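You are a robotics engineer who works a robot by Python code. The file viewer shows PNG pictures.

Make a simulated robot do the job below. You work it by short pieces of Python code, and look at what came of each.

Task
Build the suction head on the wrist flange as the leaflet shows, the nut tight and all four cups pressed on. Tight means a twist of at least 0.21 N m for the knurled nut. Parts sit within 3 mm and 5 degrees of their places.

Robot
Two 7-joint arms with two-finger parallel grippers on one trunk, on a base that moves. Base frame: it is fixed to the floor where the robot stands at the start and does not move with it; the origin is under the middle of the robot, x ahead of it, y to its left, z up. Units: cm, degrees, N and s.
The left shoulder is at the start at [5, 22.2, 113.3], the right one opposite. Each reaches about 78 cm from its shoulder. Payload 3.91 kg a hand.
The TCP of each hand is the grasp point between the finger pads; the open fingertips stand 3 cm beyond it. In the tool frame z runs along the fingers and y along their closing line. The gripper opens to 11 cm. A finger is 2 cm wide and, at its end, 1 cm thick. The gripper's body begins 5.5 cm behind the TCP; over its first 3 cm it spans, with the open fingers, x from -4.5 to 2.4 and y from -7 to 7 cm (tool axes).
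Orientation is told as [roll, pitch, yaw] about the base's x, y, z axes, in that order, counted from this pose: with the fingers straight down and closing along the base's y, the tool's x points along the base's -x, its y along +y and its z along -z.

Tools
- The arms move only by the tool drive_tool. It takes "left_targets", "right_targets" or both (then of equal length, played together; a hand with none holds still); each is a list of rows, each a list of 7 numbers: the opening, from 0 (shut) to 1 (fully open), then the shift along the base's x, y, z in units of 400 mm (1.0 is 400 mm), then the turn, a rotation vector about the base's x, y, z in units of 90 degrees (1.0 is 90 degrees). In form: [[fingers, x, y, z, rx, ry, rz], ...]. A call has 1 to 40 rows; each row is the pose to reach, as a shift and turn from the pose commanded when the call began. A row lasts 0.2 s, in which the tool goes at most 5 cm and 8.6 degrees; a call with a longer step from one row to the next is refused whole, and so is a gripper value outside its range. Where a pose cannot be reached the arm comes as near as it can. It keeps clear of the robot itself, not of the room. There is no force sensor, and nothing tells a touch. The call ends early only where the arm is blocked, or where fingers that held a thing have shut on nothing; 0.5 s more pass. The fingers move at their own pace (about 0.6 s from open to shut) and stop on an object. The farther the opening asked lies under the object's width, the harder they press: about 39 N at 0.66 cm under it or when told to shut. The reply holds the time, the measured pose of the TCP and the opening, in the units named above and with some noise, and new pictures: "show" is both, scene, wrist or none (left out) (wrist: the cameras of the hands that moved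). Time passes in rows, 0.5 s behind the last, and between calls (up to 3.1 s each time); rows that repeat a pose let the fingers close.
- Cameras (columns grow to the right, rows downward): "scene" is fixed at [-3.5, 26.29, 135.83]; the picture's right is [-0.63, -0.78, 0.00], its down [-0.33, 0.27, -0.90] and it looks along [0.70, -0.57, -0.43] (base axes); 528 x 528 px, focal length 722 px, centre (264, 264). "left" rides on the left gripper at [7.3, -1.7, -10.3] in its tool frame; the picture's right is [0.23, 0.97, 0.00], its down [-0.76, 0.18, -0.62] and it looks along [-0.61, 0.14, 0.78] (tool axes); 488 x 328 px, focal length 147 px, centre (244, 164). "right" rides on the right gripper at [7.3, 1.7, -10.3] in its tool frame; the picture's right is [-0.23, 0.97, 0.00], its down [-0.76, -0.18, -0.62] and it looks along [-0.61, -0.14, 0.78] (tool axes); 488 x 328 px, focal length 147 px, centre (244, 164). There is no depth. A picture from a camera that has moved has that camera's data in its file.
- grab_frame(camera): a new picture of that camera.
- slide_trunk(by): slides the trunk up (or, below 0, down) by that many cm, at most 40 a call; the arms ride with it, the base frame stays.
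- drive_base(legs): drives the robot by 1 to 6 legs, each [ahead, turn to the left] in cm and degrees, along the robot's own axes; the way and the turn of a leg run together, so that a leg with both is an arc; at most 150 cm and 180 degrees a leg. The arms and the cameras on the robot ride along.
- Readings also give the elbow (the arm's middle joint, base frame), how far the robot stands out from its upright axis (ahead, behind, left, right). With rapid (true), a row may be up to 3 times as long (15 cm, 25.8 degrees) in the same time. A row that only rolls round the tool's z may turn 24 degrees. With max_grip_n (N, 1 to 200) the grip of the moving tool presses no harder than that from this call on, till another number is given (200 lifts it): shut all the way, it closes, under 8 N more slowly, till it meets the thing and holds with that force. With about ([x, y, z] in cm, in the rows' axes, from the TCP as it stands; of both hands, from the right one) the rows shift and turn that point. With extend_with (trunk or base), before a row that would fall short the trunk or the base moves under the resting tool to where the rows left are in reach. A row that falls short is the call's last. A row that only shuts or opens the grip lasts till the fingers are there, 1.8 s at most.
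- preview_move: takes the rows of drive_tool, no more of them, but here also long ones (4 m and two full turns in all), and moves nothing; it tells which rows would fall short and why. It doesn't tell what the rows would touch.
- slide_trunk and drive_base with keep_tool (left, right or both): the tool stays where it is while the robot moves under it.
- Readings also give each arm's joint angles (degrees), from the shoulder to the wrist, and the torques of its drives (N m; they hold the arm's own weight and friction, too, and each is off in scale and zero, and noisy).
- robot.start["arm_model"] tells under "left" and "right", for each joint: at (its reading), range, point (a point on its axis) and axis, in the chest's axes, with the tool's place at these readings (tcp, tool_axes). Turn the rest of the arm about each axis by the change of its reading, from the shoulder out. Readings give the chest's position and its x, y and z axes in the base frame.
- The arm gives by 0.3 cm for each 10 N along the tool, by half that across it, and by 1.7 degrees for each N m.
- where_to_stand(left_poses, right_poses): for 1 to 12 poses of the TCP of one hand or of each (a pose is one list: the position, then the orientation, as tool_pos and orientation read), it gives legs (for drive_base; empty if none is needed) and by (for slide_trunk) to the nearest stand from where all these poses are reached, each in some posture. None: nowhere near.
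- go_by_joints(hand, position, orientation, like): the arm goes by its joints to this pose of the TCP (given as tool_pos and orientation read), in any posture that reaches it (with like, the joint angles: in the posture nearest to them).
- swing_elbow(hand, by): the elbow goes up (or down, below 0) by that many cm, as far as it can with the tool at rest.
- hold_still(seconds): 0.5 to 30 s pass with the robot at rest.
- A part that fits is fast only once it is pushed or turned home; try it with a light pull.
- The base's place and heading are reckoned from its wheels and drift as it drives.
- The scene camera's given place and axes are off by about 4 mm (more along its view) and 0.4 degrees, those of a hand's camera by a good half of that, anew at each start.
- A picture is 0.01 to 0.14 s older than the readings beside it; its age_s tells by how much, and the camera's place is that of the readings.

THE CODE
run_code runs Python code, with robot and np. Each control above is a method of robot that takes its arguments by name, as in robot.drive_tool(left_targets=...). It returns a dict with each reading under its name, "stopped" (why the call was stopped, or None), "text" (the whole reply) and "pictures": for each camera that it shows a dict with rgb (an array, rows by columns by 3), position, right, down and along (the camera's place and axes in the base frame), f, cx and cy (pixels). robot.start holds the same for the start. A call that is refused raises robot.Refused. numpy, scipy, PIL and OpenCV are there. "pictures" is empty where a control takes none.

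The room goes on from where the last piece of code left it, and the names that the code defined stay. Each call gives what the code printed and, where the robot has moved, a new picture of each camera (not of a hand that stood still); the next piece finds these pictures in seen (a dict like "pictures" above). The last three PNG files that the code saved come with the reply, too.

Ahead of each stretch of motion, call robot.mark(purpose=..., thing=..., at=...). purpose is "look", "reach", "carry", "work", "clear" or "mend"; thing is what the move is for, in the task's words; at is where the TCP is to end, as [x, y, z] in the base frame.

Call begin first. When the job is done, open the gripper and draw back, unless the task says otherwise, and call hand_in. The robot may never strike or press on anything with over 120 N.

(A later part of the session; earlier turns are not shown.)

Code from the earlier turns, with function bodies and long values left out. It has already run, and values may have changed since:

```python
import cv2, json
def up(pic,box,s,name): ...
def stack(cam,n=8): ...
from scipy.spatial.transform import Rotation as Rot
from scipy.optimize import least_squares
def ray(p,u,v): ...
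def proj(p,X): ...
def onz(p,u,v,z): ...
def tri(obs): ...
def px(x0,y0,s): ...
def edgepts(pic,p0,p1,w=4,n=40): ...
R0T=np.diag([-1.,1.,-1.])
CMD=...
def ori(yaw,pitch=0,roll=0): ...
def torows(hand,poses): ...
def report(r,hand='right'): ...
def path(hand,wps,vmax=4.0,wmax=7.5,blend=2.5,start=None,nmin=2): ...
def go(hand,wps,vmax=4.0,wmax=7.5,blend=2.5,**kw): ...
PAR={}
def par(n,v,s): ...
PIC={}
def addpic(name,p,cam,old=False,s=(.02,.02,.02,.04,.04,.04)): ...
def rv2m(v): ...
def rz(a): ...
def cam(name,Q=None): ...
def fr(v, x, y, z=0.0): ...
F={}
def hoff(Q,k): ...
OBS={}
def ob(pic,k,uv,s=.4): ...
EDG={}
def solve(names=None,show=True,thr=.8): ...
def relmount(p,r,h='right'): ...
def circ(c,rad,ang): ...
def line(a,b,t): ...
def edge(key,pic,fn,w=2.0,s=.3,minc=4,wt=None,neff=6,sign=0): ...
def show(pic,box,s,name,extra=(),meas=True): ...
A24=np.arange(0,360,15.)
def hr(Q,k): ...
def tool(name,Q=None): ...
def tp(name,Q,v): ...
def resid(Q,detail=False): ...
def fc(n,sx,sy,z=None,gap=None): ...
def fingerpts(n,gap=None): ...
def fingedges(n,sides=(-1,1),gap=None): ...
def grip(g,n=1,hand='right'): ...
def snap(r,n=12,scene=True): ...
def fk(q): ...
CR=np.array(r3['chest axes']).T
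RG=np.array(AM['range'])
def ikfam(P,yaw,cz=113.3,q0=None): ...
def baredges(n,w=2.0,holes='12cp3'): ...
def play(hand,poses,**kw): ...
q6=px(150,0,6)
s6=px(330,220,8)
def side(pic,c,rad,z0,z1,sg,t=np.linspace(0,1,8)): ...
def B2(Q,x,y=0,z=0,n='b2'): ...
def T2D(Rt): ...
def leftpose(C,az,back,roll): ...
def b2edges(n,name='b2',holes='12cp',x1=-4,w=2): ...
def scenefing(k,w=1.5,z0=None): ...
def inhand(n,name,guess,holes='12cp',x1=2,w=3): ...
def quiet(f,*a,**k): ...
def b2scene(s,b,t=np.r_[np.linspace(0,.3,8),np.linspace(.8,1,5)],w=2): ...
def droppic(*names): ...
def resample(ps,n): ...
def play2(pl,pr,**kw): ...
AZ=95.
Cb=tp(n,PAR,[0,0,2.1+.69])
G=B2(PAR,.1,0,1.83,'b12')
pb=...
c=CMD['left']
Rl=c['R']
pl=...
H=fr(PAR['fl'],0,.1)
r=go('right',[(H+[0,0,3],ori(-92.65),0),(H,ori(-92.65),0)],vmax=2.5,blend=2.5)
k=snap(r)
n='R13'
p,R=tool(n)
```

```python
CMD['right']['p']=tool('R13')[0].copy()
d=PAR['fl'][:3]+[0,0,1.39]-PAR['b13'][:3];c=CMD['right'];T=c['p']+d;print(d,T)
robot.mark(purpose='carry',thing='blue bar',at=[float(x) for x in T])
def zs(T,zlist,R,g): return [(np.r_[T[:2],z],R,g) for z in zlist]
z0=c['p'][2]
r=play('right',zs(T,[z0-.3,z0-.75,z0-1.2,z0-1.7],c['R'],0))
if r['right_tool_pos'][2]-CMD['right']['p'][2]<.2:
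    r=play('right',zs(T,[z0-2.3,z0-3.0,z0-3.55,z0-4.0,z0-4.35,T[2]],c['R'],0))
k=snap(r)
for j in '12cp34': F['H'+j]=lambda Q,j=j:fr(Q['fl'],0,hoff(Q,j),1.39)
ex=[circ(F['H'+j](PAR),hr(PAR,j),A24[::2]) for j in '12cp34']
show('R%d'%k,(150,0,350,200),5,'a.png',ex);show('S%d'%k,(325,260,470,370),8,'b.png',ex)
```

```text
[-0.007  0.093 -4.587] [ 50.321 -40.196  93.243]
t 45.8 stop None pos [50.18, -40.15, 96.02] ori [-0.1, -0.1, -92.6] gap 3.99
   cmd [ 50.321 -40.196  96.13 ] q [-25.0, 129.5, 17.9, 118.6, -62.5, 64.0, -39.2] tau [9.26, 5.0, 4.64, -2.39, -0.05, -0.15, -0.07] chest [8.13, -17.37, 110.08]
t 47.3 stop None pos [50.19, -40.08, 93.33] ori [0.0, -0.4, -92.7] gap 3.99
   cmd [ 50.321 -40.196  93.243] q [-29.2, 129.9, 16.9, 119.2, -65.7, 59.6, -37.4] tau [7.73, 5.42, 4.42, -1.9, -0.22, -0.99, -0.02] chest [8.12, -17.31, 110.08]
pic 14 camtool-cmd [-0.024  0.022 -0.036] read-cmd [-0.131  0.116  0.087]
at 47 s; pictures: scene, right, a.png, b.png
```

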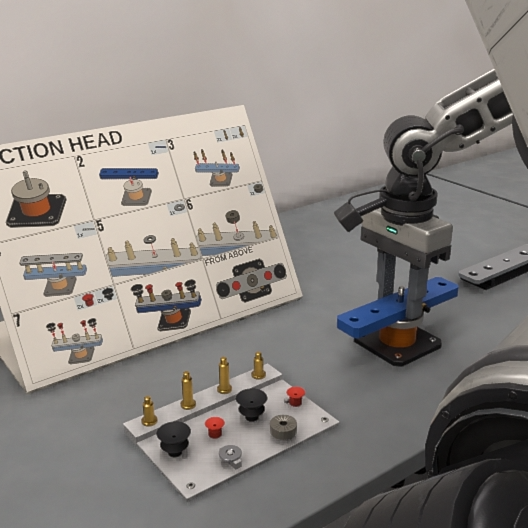

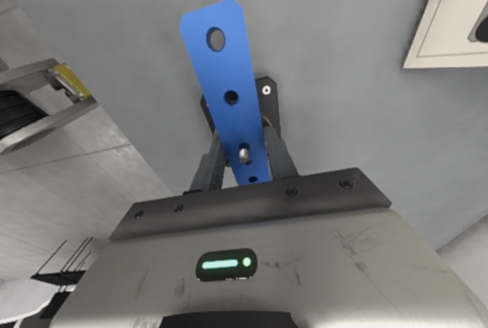

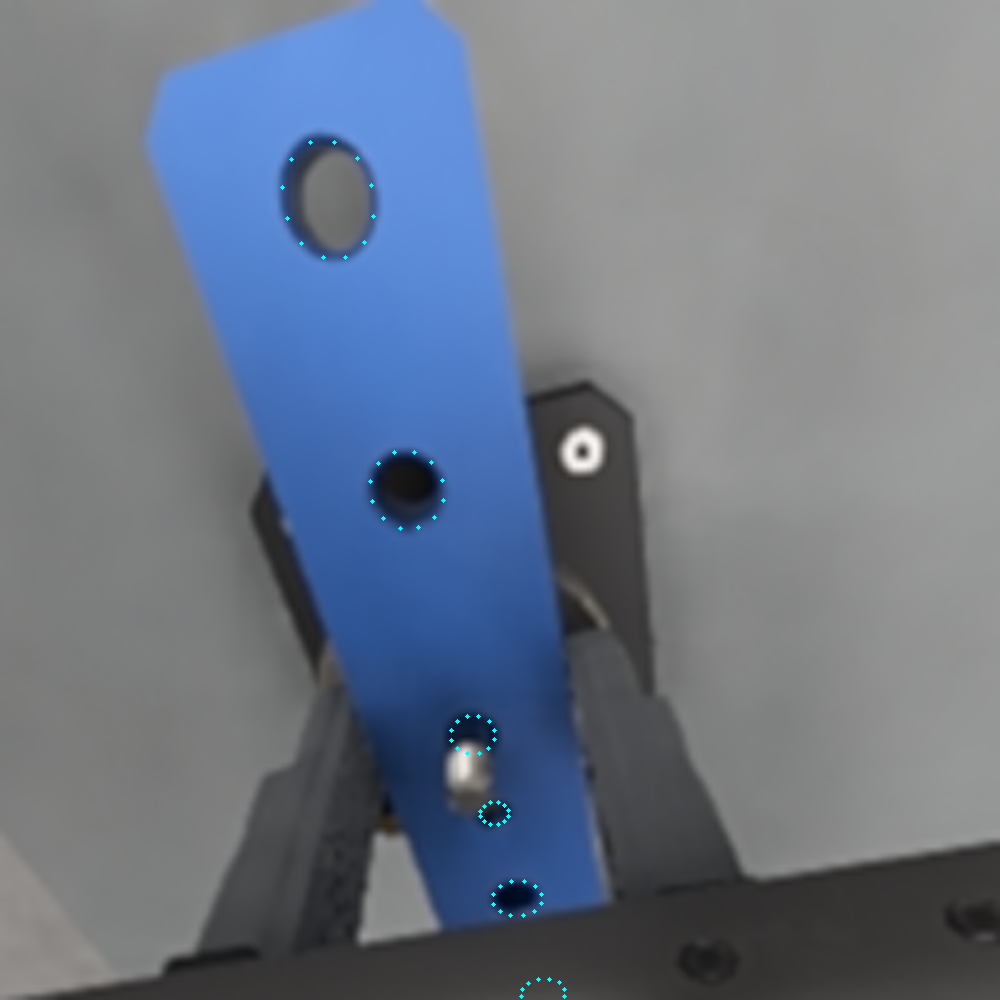

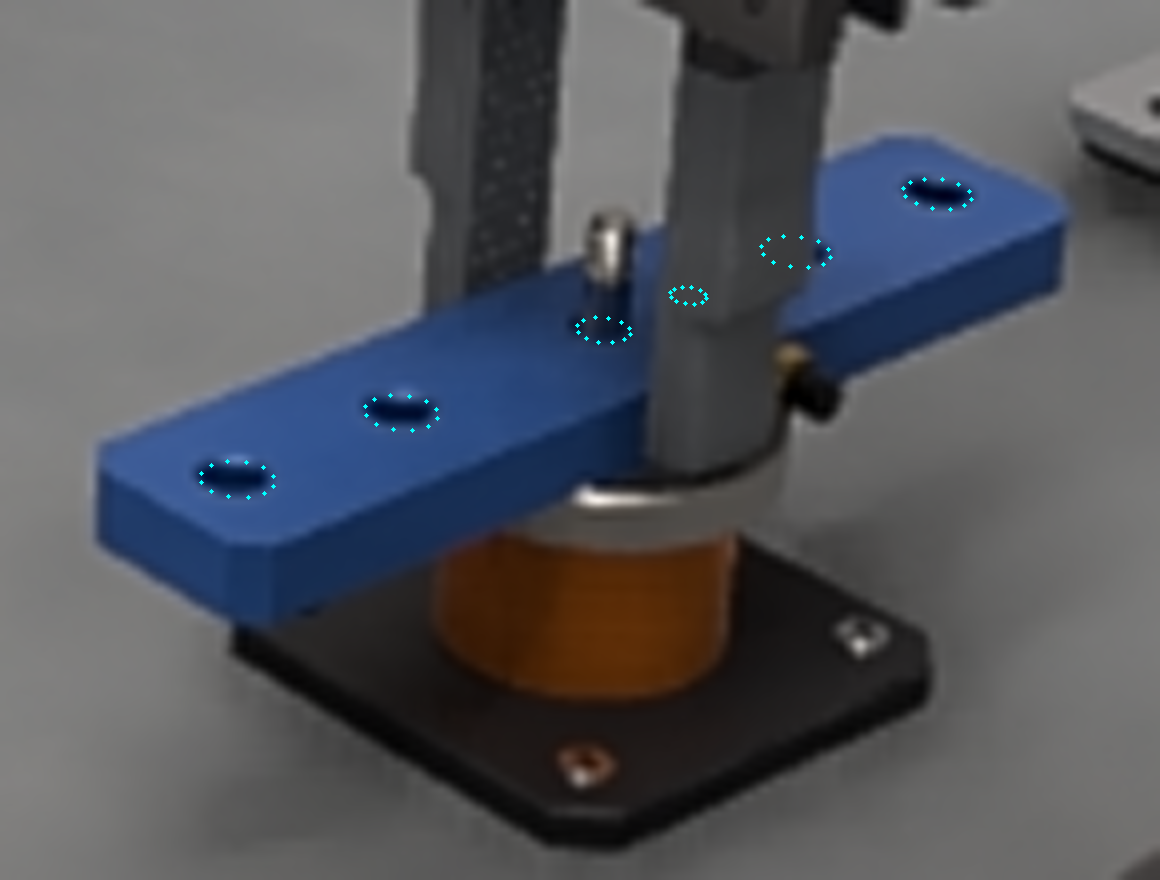

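```python
par('srow',[5.25,5.05,0],[.3,.2,.05]);par('sdim',[.53,.8,.3,.33,2.3,3.6,.8],[.1,.1,.1,.1,.4,.4,.3]) # body r, collar r, collar h, nipple r, short shoulder, long shoulder, nipple h
def stem0(Q,i): return fr(Q['tray'],Q['srow'][0],(2.5-i)*Q['srow'][1]+Q['srow'][2],Q['traydim'][2])
def sh(Q,i): return Q['sdim'][4] if i in (1,4) else Q['sdim'][5]
def az_to(pic,c):
    d=cam(pic)['position'][:2]-np.array(c[:2]);return np.degrees(np.arctan2(d[1],d[0]))
def stemedges(pic,key,cf,i,w=1.5,parts='bct',zr=None,s=.3):
    GW=[1,0,-1];a=az_to(pic,cf(PAR))
    if 'b' in parts:
        for sg in (1,-1):
            edge(key+'b%d'%sg,pic,lambda Q,sg=sg:side(pic,cf(Q),Q['sdim'][0],cf(Q)[2]+(.9 if zr is None else zr[0]),cf(Q)[2]+(sh(PAR,i)-.2 if zr is None else zr[1]),sg),w=w,wt=GW,neff=3,s=s)
    if 'c' in parts:
        edge(key+'c',pic,lambda Q:circ(cf(Q)+[0,0,.05],Q['sdim'][1],a+np.arange(-85,86,10.)),w=w,wt=GW,neff=4,s=s)
    if 't' in parts:
        edge(key+'t',pic,lambda Q:circ(cf(Q)+[0,0,sh(Q,i)+Q['sdim'][6]-.1],Q['sdim'][3],a+180+np.arange(-80,81,16.)),w=w,wt=GW,neff=3,s=s)
for w in (3,1.5):
    for i in (1,2,3,4):
        stemedges('S','st%d'%i,lambda Q,i=i:stem0(Q,i),i,w)
        if i<4: stemedges('L2','st%d'%i,lambda Q,i=i:stem0(Q,i),i,w)
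    quiet(solve,['srow','sdim'])
solve(show=['srow','sdim','tray','traydim'],thr=.7)
print([stem0(PAR,i) for i in (1,2,3,4)])
show('S',(130,340,280,435),8,'a.png');show('L2',(0,40,120,110),9,'b.png')
```

```text
tray [ 49.96  -12.269  85.372  -2.649] +- [0.061 0.055 0.08  0.091]
traydim [ 6.776 10.024  0.76   3.089  1.203  0.126] +- [0.025 0.022 0.04  0.044 0.019 0.034]
srow [ 5.216  5.008 -0.023] +- [0.039 0.011 0.023]
sdim [0.522 0.792 0.3   0.241 2.441 3.647 0.906] +- [0.006 0.019 0.1   0.027 0.207 0.207 0.207]
rms 0.26730956832708513 big {('R12', 'b123'): np.float64(0.71), ('R13', 'b131'): np.float64(0.75)}
[array([55.517, -5.03 , 86.131]), array([ 55.286, -10.032,  86.131]), array([ 55.054, -15.034,  86.131]), array([ 54.823, -20.036,  86.131])]
at 47 s; pictures: a.png, b.png
```

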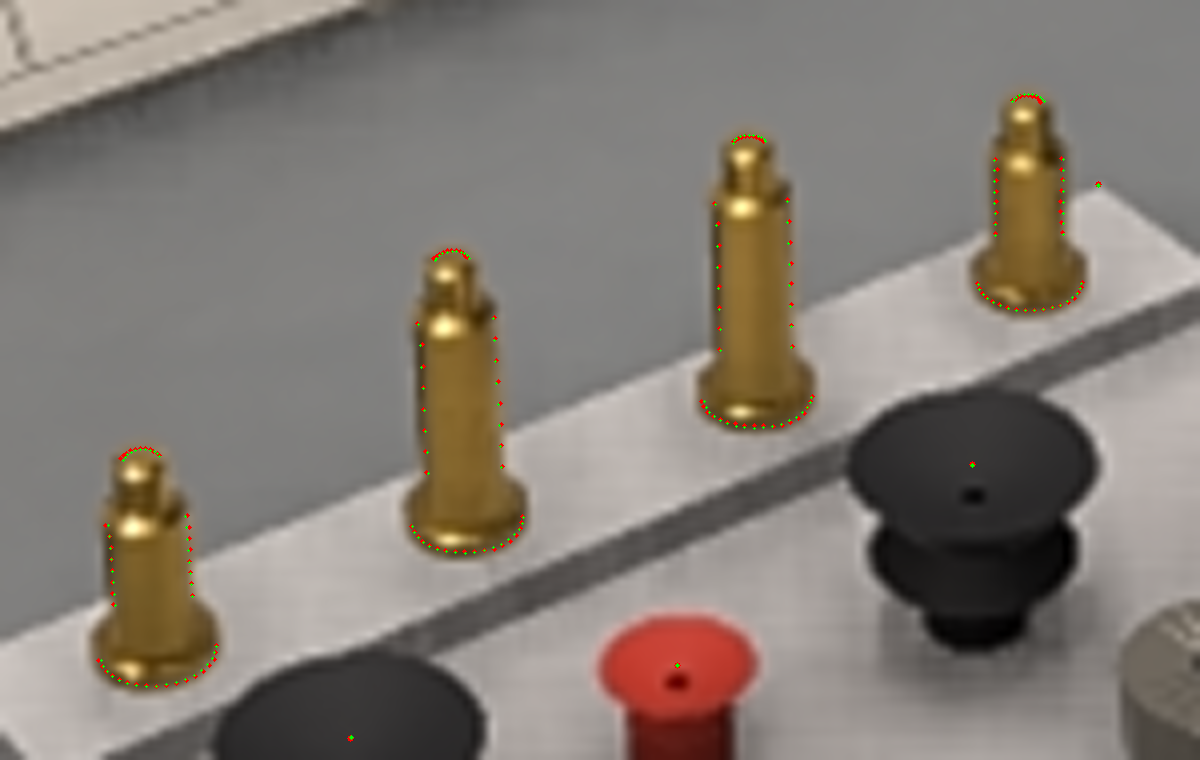

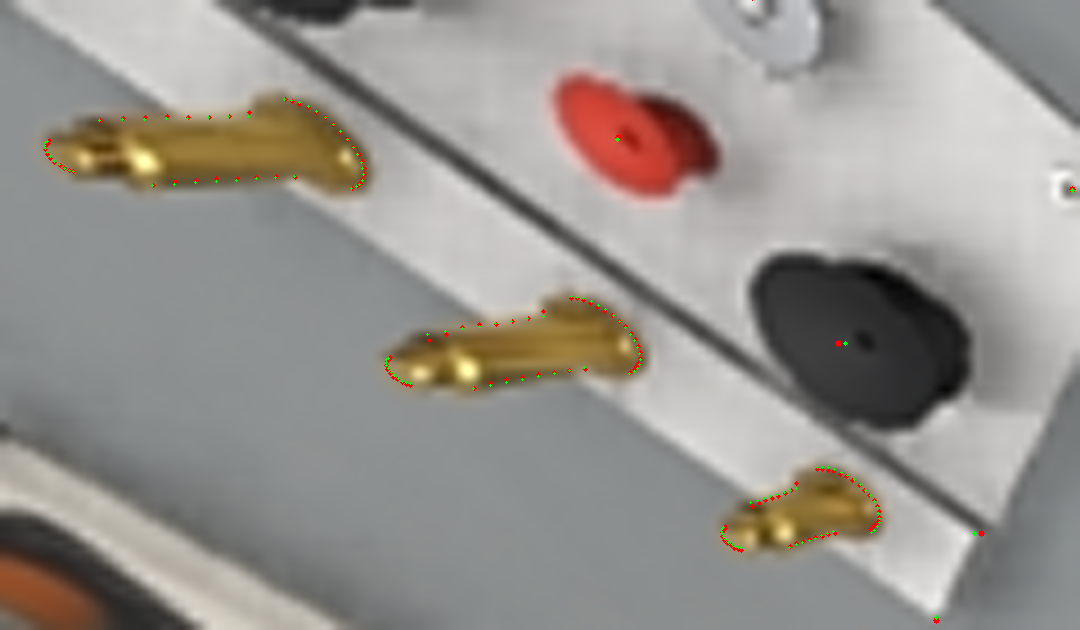

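```python
CH=np.array([8.13,-17.37,110.07])
def ik(P,yaw,q0):
    pt=CR.T@(np.array(P)-CH);Rt=CR.T@rz(yaw)@R0T;q0=np.array(q0,float)
    def f(q):
        p,R,el=fk(q);return np.r_[p-pt,20*cv2.Rodrigues(R@Rt.T)[0].ravel(),(q-q0)*.002]
    return least_squares(f,np.clip(q0,RG[:,0]+.1,RG[:,1]-.1),bounds=(RG[:,0],RG[:,1])).x
qa=ik([50.3,-40.2,102],-92.6,[-20,129,18,118,-60,67,-40]);print(qa)
for like in ([109,28,-118,96,-74,71,-15],[125,25,-130,96,-65,65,-15],[95,30,-90,96,-85,90,-15]):
    qb=ik([54.8,-20,99],-92.6,like);print(np.round(qb),CH+CR@fk(qb)[2])
    for t in np.linspace(0,1,9):
        p,R,el=fk(qa+t*(qb-qa));print('  ',np.round(CH+CR@p,1),np.round(CR@R[:,2],2),np.round(CH+CR@el,0))
```

```text
[-17.834 130.094  20.467 115.086 -55.544  73.185 -42.811]
[ 118.   29. -112.   95.  -66.   81.  -17.] [ 43.475 -46.254 121.935]
   [ 50.3 -40.2 102. ] [ 0.  0. -1.] [ 29. -59. 128.]
   [ 50.7 -46.3 102.1] [ 0.06  0.17 -0.98] [ 25. -64. 124.]
   [ 50.7 -48.2  99.7] [ 0.08  0.36 -0.93] [ 23. -67. 118.]
   [ 51.6 -45.6  96.6] [ 0.05  0.53 -0.85] [ 24. -67. 111.]
   [ 52.9 -39.4  94.9] [-0.05  0.63 -0.78] [ 29. -66. 107.]
   [ 53.6 -31.7  94.8] [-0.16  0.62 -0.77] [ 35. -62. 106.]
   [ 53.3 -25.   95.7] [-0.23  0.5  -0.83] [ 40. -57. 108.]
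   [ 53.3 -20.8  96.9] [-0.19  0.28 -0.94] [ 44. -52. 114.]
   [ 54.8 -20.   99. ] [ 0.  0. -1.] [ 43. -46. 122.]
[ 127.   25. -125.   95.  -57.   73.  -21.] [ 41.934 -44.686 125.62 ]
   [ 50.3 -40.2 102. ] [ 0.  0. -1.] [ 29. -59. 128.]
   [ 50.6 -46.2 102. ] [ 0.06  0.2  -0.98] [ 24. -64. 124.]
   [ 50.8 -47.4  99.3] [ 0.08  0.42 -0.9 ] [ 23. -67. 117.]
   [ 51.8 -43.7  96.4] [ 0.04  0.61 -0.8 ] [ 25. -67. 110.]
   [ 52.9 -36.4  95.1] [-0.07  0.7  -0.71] [ 30. -65. 106.]
   [ 52.9 -28.2  95.3] [-0.21  0.68 -0.7 ] [ 36. -61. 106.]
   [ 52.1 -21.8  96.1] [-0.28  0.54 -0.8 ] [ 41. -56. 110.]
   [ 52.1 -18.8  96.8] [-0.22  0.3  -0.93] [ 44. -50. 117.]
   [ 54.8 -20.   99. ] [ 0.  0. -1.] [ 42. -45. 126.]
[100.  32. -89.  95. -81.  96. -13.] [ 45.385 -47.101 114.853]
   [ 50.3 -40.2 102. ] [ 0.  0. -1.] [ 29. -59. 128.]
   [ 50.7 -46.4 102.3] [ 0.05  0.12 -0.99] [ 25. -63. 124.]
   [ 50.6 -49.1 100.2] [ 0.07  0.27 -0.96] [ 23. -66. 118.]
   [ 51.3 -47.9  97. ] [ 0.04  0.41 -0.91] [ 24. -67. 112.]
   [ 52.6 -43.3  94.7] [-0.03  0.5  -0.87] [ 28. -66. 107.]
   [ 53.8 -36.7  93.9] [-0.12  0.51 -0.85] [ 33. -63. 104.]
   [ 54.5 -29.7  94.8] [-0.18  0.42 -0.89] [ 39. -58. 105.]
   [ 54.5 -23.9  96.5] [-0.15  0.24 -0.96] [ 43. -53. 109.]
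   [ 54.8 -20.   99. ] [ 0.  0. -1.] [ 45. -47. 115.]
at 47 s; pictures: none, as the robot has not moved
```

```python
YW=-92.65
c=CMD['right'];P1=[50.3,-40.2,107.5]
robot.mark(purpose='clear',thing='blue bar',at=P1)
ps=[(c['p'],c['R'],.46)]+path('right',[(c['p']+[0,0,5],c['R'],.46),(P1,c['R'],.25)],start=dict(c,g=.46))
r=play('right',ps)
k15=snap(r)
s4=stem0(PAR,4)
robot.mark(purpose='reach',thing='short stem',at=[float(s4[0]),float(s4[1]),90.0])
r=robot.go_by_joints(hand='right',position=[float(s4[0]),float(s4[1]),104.],orientation=[0,0,YW],like=[122,29,-112,93,-62,85,-17])
print(r['text'])
CMD['right']={'p':np.array([s4[0],s4[1],104.]),'R':ori(YW),'g':.25}
k16=snap(r)
ex=[circ(F['H'+j](PAR),hr(PAR,j),A24[::2]) for j in '12cp34']
show('R15',(170,20,330,180),6,'a.png',ex);show('R16',(120,0,330,200),6,'b.png',ex+[circ(stem0(PAR,i),.8,A24[::2]) for i in (1,2,3,4)]);show('S16',(325,260,470,370),8,'c.png',ex)
```

```text
t 50.2 stop None pos [50.32, -40.18, 107.68] ori [0.0, -0.2, -92.6] gap 2.7
   cmd [ 50.3 -40.2 107.5] q [-13.6, 131.9, 23.9, 109.9, -50.0, 81.7, -45.4] tau [7.45, 4.96, 3.91, -2.78, -0.08, -0.17, 0.04] chest [8.15, -17.3, 110.07]
pic 15 camtool-cmd [0.082 0.088 0.152] read-cmd [0.02 0.02 0.18]
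time_s: 55.1
left_tool_pos: [30.87, 24.06, 108.06]
left_orientation: [0.1, -0.2, -155.0]
left_finger_gap: 3.29
left_joint angles: [135.5, 82.1, -102.8, 117.7, 112.1, -115.4, -126.0]
left_joint torques: [3.69, -6.54, 5.9, -2.28, 0.04, -0.02, 0.18]
left_elbow: [7.49, 34.82, 114.1]
right_tool_pos: [54.87, -20.08, 103.92]
right_orientation: [0.0, 0.2, -92.4]
right_finger_gap: 2.7
right_joint angles: [121.0, 29.2, -108.3, 91.9, -63.2, 87.3, -18.9]
right_joint torques: [12.43, -1.09, 5.05, -2.04, 0.02, -0.03, -0.07]
right_elbow: [42.67, -46.29, 123.38]
trunk travel left (down, up): [-34.2, 14.0]
robot x, y, heading: [7.93, -17.55, 11.0]
stands out: [51.3, 29.3, 57.7, 42.0]
chest position: [8.13, -17.38, 110.0]
chest axes: [[0.9813, 0.1925, 0.0], [-0.1925, 0.9813, 0.0001], [0.0, -0.0001, 1.0]]
pic 16 camtool-cmd [ 0.137 -0.164 -0.007] read-cmd [ 0.047 -0.044 -0.08 ]
at 55 s; pictures: scene, right, a.png, b.png, c.png
```

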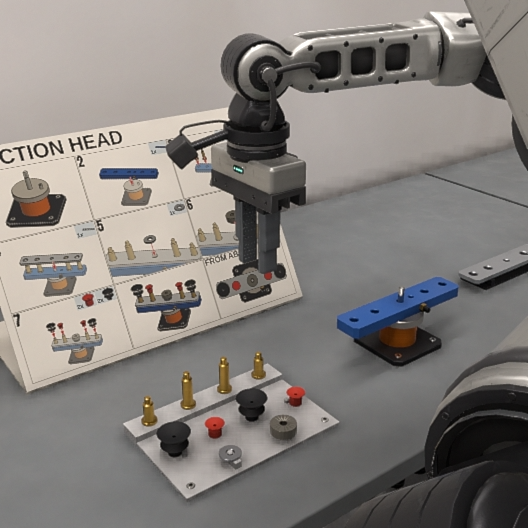

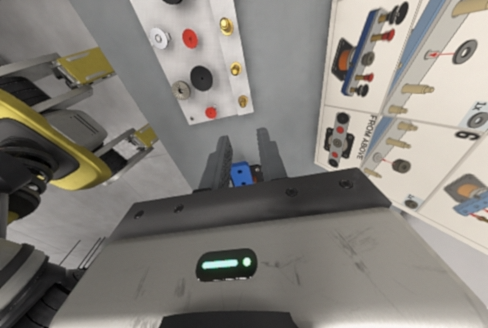

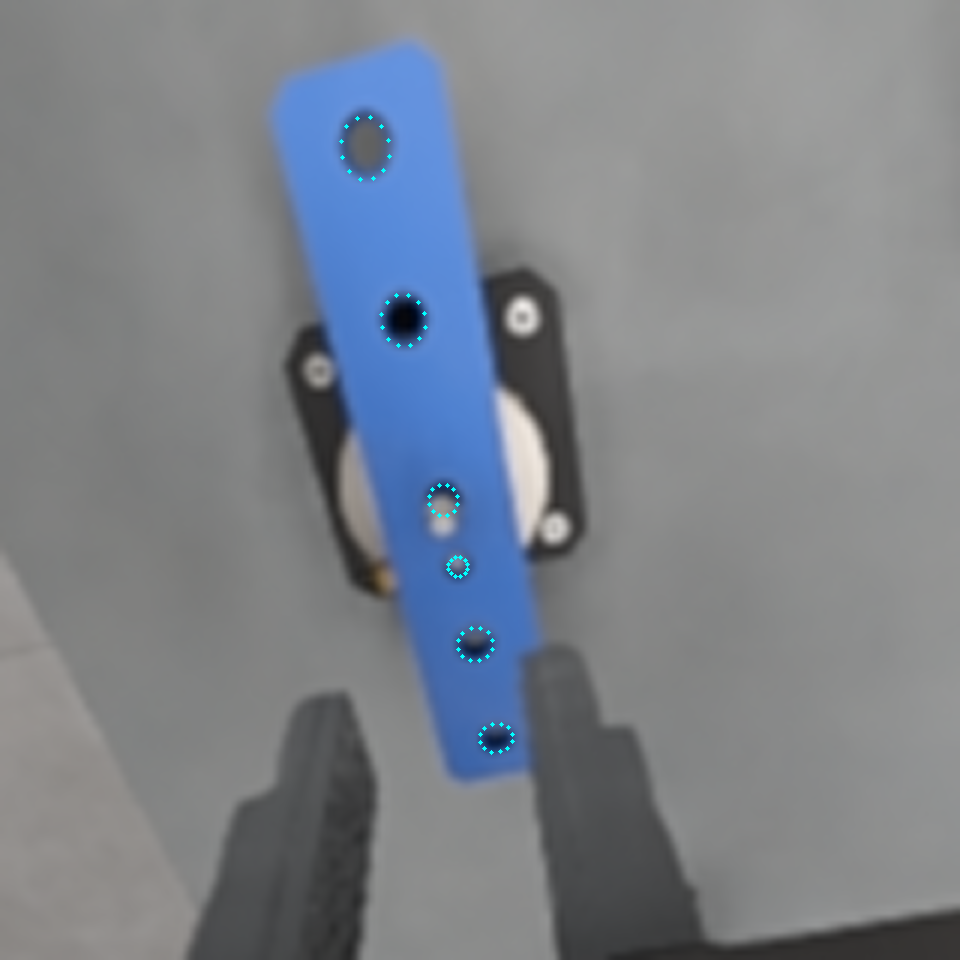

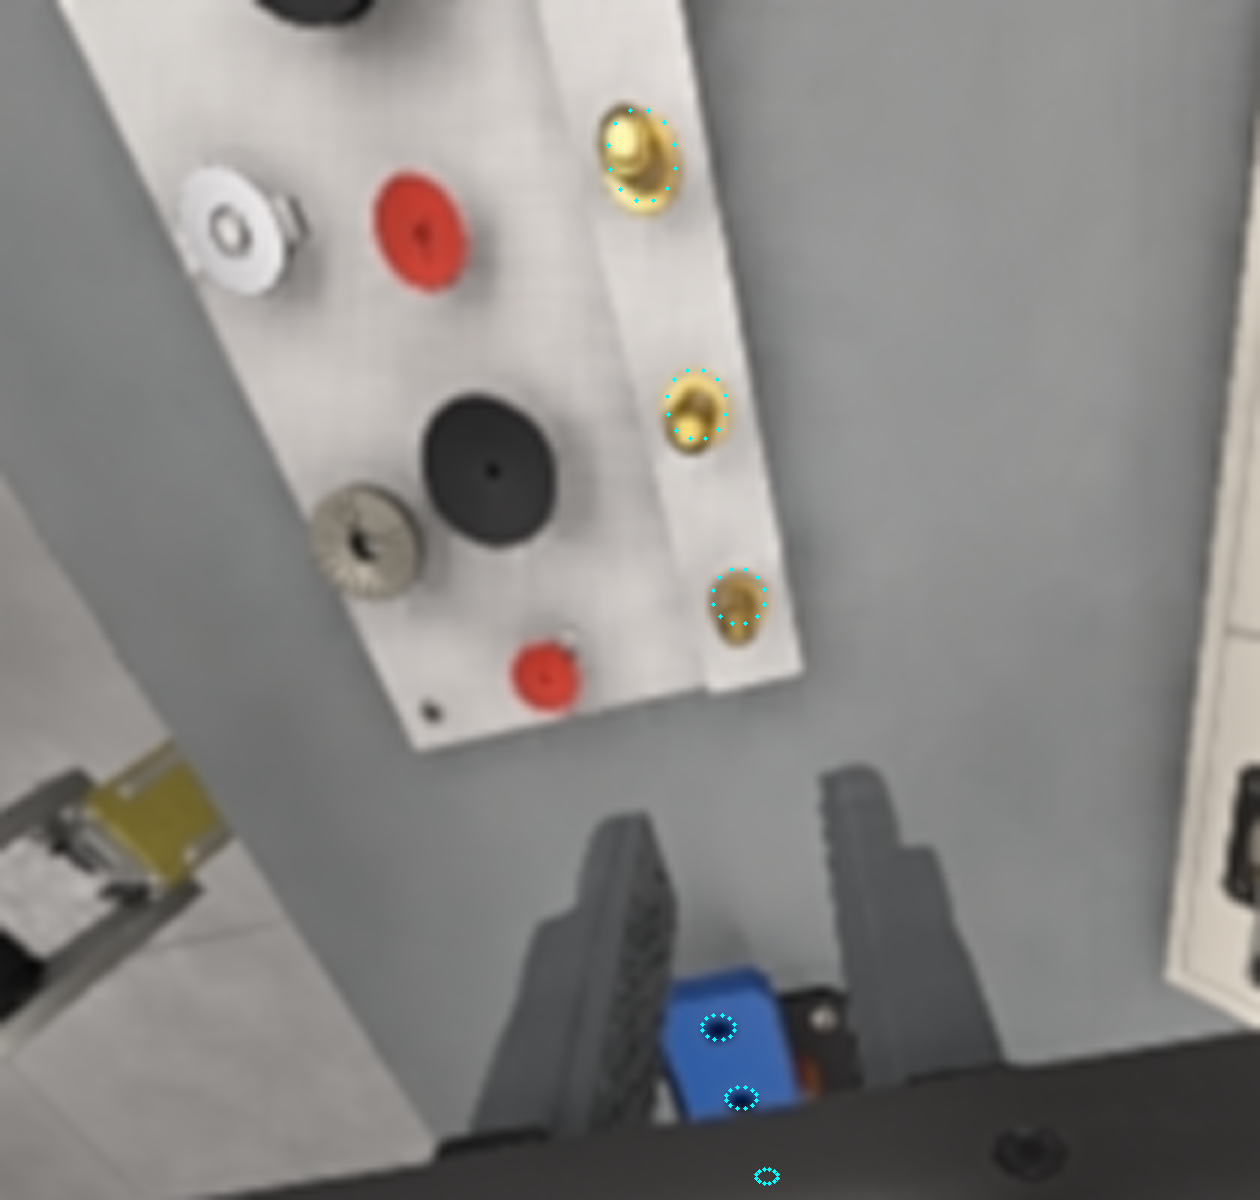

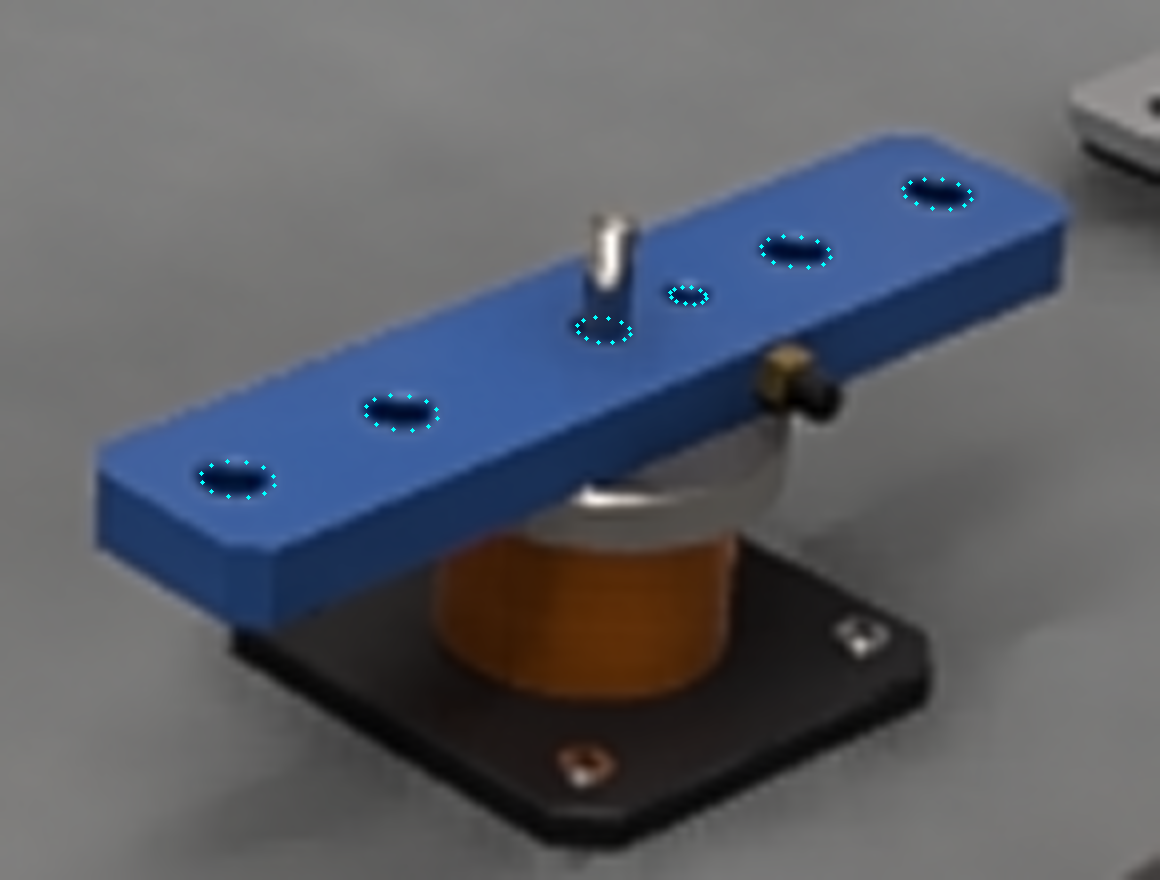

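```python
par('bs',np.r_[PAR['fl'][:2],91.3,-2.67],[.5,.5,.5,3])
for j in '12cp34': F['H'+j]=lambda Q,j=j:fr(Q['bs'],0,hoff(Q,j))
def hole(n,j,w=1.5,ang=A24):
    # centre from an edge fit with free radius (blur biases the radius)
    nm='tmp';par(nm,[0,0,hr(PAR,j)],.5)
    for ww in (w,1.2):
        edge('tmp',n,lambda Q:circ(F['H'+j](Q)+[Q[nm][0],Q[nm][1],0],Q[nm][2],ang),w=ww,wt=[-.5,0,1])
        if (n,'tmp') not in EDG: PAR.pop(nm);return
        _,fn,uv,nn,s=EDG.pop((n,'tmp'));C=cam(n)
        PAR[nm]=least_squares(lambda x:((proj(C,fn(dict(PAR,tmp=x)))-uv)*nn).sum(1),PAR[nm],loss='soft_l1',f_scale=.3).x
    ob(n,'H'+j,proj(C,F['H'+j](PAR)+[PAR[nm][0],PAR[nm][1],0]),.2);PAR.pop(nm)
def barsides(n,y0,y1,w=1.5,sides=(1,-1)):
    for sx in sides: edge('bsd%d'%sx,n,lambda Q,sx=sx:line(fr(Q['bs'],sx*Q['bardim'][0],y0),fr(Q['bs'],sx*Q['bardim'][0],y1),np.linspace(0,1,15)),wt=[-1,0,1],w=w,neff=4)
for j in '1234': hole('R15',j);hole('S16',j)
barsides('R15',8.5,-4);barsides('S16',8.5,-8.5,sides=(1,))
edge('bsn','S16',lambda Q:line(fr(Q['bs'],-Q['bardim'][0],8.5),fr(Q['bs'],-Q['bardim'][0],-8.5),np.r_[np.linspace(0,.5,9),np.linspace(.75,1,5)]),w=1.5)
q15=px(170,20,6);q16=px(120,0,6)
for k_,uv in dict(fs1=q15(522,316),fs2=q15(319,370),fs4=q15(554,527)).items(): ob('R15',k_,uv,.2)
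scenefing(15,2);scenefing(16,2)
for k_,uv in dict(tcR=q16(417,752),railR=q16(804,672),railR2=q16(710,694),tscrewR=q16(431,711),H1=q16(719,1028),H2=q16(741,1099),fs1=q16(824,1018)).items(): ob('R16',k_,uv,.3)
quiet(solve,['n_R16','n_R15','bs'])
par('rad',[1.8,1.05,1.5,1.2],.2)
RI=dict(blackL=0,blackR=0,redL=1,redR=1,nut=2,washer=3)
def rim(n,k,w=2,ang=None,nm=None):
    nm=k if nm is None else nm
    a=az_to(n,PAR[nm])
    if ang is None: ang=np.arange(0,360,12.) if k[0] in 'r' else np.arange(70,291,10.)
    edge('rim'+nm,n,lambda Q:circ(Q[nm],Q['rad'][RI[k]],a+ang),w=w,neff=6,s=.25)
def trayedges(n,y0,y1,w=1.5):
    edge('te1',n,lambda Q:line(fr(Q['tray'],Q['traydim'][0],y0,Q['traydim'][2]),fr(Q['tray'],Q['traydim'][0],y1,Q['traydim'][2]),np.linspace(0,1,15)),w=w,neff=3,minc=8)
for w in (2.5,1.2):
    for k_ in RI:
        rim('S',k_,w);OBS.pop(('S',k_),None)
        if k_ not in('blackL','washer'): rim('R16',k_,w,np.arange(0,360,12.) if k_!='nut' else None)
        if k_ in('blackL','blackR','redL'): rim('L2',k_,w);OBS.pop(('L2',k_),None)
    for i in (2,3,4): stemedges('R16','st%d'%i,lambda Q,i=i:stem0(Q,i)+[0,0,.2],i,w,'c')
    trayedges('R16',4,-9.5,w)
    quiet(solve,['n_R16','rad']+list(RI))
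solve(show=['c_right','bs','tray','srow','sdim','rad','holes','n_R15','n_R16']+list(RI),thr=.6)
for n in ('R15','R16'): print(n,tool(n)[0]-PIC[n]['cmd']['p'],(T2D(tool(n)[1])*PIC[n]['cmd']['R'].inv()).as_rotvec(degrees=True))
print([stem0(PAR,i) for i in (1,2,3,4)])
show('R16',(135,0,275,135),8,'a.png');show('S',(145,375,320,480),7,'b.png')
```

```text
c_right [ 0.001  0.084 -0.031  0.222  0.042 -0.052 -0.226] +- [0.028 0.039 0.052 0.068 0.061 0.054 0.18 ]
tray [ 49.929 -12.291  85.488  -2.701] +- [0.045 0.045 0.07  0.077]
holes [4.609 8.173] +- [0.009 0.014]
blackL [49.996 -4.777 88.306] +- [0.059 0.054 0.073]
blackR [ 49.565 -14.79   88.242] +- [0.043 0.043 0.065]
redL [49.826 -9.877 87.007] +- [0.047 0.047 0.066]
redR [ 48.467 -20.42   87.007] +- [0.042 0.043 0.066]
nut [ 45.039 -15.581  87.02 ] +- [0.045 0.044 0.068]
washer [45.329 -8.571 86.564] +- [0.056 0.053 0.074]
srow [ 5.253  4.994 -0.036] +- [0.021 0.009 0.015]
sdim [0.521 0.842 0.3   0.24  2.415 3.624 0.878] +- [0.006 0.011 0.1   0.027 0.207 0.207 0.207]
n_R15 [-0.023 -0.049 -0.008  0.033 -0.051 -0.007] +- [0.032 0.034 0.032 0.059 0.058 0.068]
n_R16 [-0.001  0.071 -0.054  0.031  0.008  0.009] +- [0.036 0.035 0.032 0.06  0.064 0.061]
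bs [ 50.347 -40.274  91.366  -2.799] +- [0.029 0.032 0.056 0.106]
rad [1.753 1.062 1.497 1.215] +- [0.009 0.007 0.014 0.016]
rms 0.2697862899679016 big {('L0', 'pintop'): np.float64(0.61), ('R4', 'bh3'): np.float64(0.67), ('R12', 'b123'): np.float64(0.72), ('R13', 'b131'): np.float64(0.73), ('S16', 'f2'): np.float64(0.9), ('S16', 'f3'): np.float64(0.76)}
R15 [0.064 0.044 0.138] [-0.199 -0.034  0.041]
R16 [ 0.131 -0.089 -0.065] [0.113 0.032 0.204]
[array([55.527, -5.091, 86.255]), array([ 55.292, -10.08 ,  86.255]), array([ 55.057, -15.069,  86.255]), array([ 54.821, -20.058,  86.255])]
at 55 s; pictures: a.png, b.png
```

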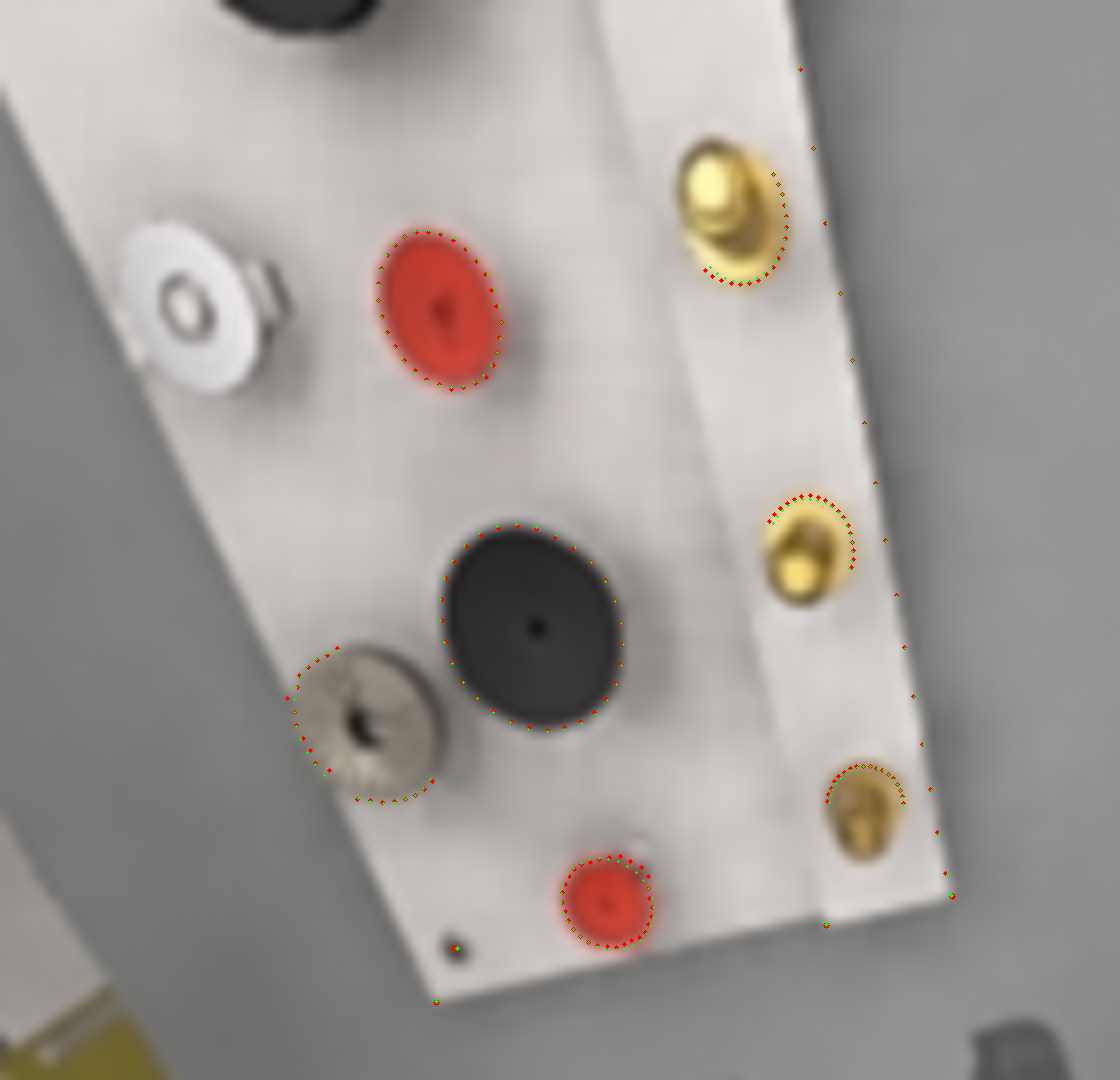

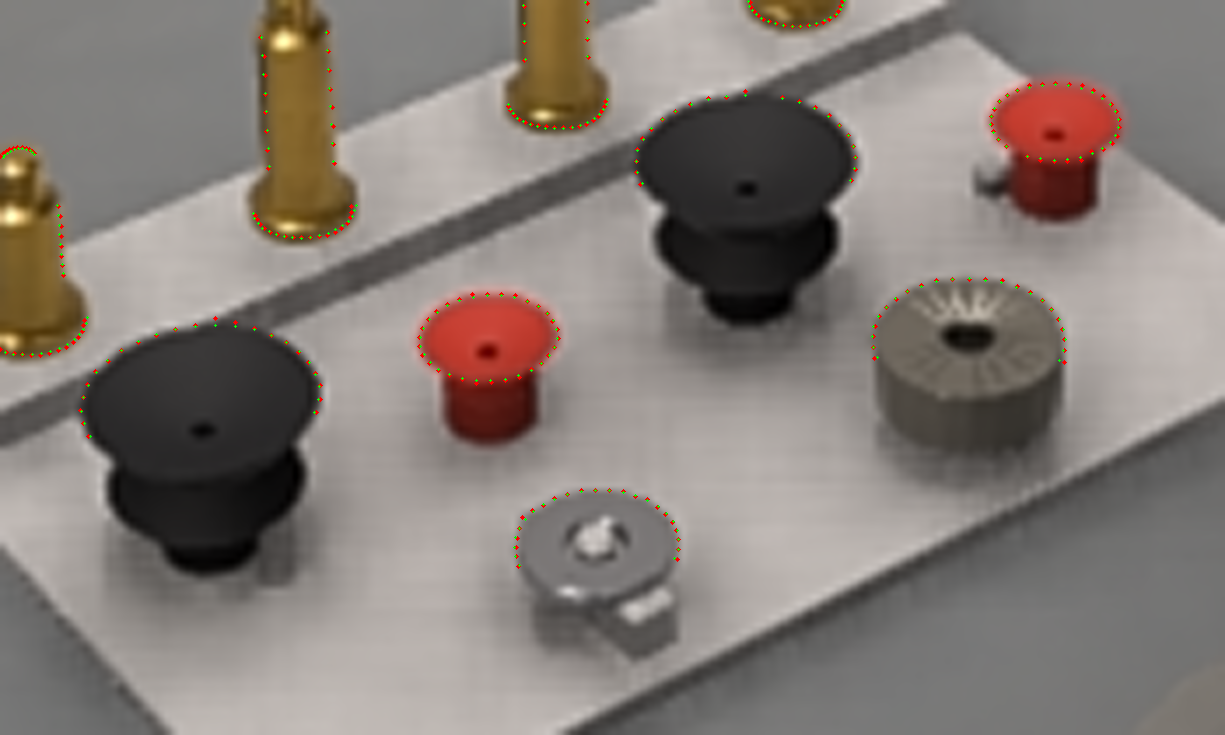

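```python
def sync(n,wt=1.):
    p,R=tool(n);c=CMD['right'];d=p-PIC[n]['cmd']['p'];c['p']=c['p']+wt*d;print('sync',d)
sync('R16');CMD['right']['R']=Rot.from_rotvec([.08,0,.2],degrees=True)*CMD['right']['R']
RV=ori(YW)
def fl(v): return [float(x) for x in v]
def pickstem(i,via=()):
    G=stem0(PAR,i)+[0,0,3.7 if i in(1,4) else 4.3]
    robot.mark(purpose='reach',thing=('short' if i in(1,4) else 'long')+' stem',at=fl(G))
    ps=path('right',list(via)+[(G,RV,.21)],blend=3);ps+=[(G,RV,.21),(G,RV,0.)]
    return play('right',ps),G
def carrystem(i,j,G,zv):
    up_=G[2]-stem0(PAR,i)[2]
    T=F['H%d'%j](PAR)+[0,0,up_]
    robot.mark(purpose='carry',thing=('short' if i in(1,4) else 'long')+' stem',at=fl(T))
    ps=[(G+[0,0,.5],RV,0.)]+path('right',[(np.r_[G[:2],zv-1],RV,0),(np.r_[T[:2],zv],RV,0),(T+[0,0,1.9],RV,0)],blend=4,start=dict(p=G+[0,0,.5],R=RV,g=0))
    return play('right',ps),T
r,G=pickstem(4)
kg=snap(r)
if .9<r['right_finger_gap']<1.25:
    r,T=carrystem(4,4,G,101)
    k=snap(r)
    up(PIC['R%d'%k]['p'],(170,40,320,190),7,'a.png');up(PIC['S%d'%k]['p'],(400,230,480,310),12,'b.png')
up(PIC['R%d'%kg]['p'],(170,40,320,190),6,'c.png')
```

```text
sync [ 0.131 -0.089 -0.065]
t 57.2 stop None pos [54.61, -20.0, 89.74] ori [-0.2, 0.1, -92.7] gap 1.05
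   cmd [ 54.821 -20.058  89.955] q [108.1, 29.0, -116.4, 97.5, -75.7, 71.2, -13.7] tau [12.78, -1.08, 5.27, -1.02, -0.05, -0.1, -0.02] chest [8.13, -17.38, 110.02]
pic 17 camtool-cmd [ 0.055  0.1   -0.096] read-cmd [-0.211  0.058 -0.215]
t 60.5 stop None pos [49.87, -48.36, 97.09] ori [-0.2, 0.1, -92.7] gap 1.05
   cmd [ 49.948 -48.437  96.966] q [126.0, 83.9, -116.3, 115.5, -82.4, 97.1, -45.0] tau [6.29, -6.06, 5.18, -0.56, -0.01, -0.17, 0.04] chest [8.13, -17.38, 110.0]
pic 18 camtool-cmd [0.029 0.022 0.052] read-cmd [-0.078  0.077  0.124]
at 60 s; pictures: scene, right, a.png, b.png, c.png
```

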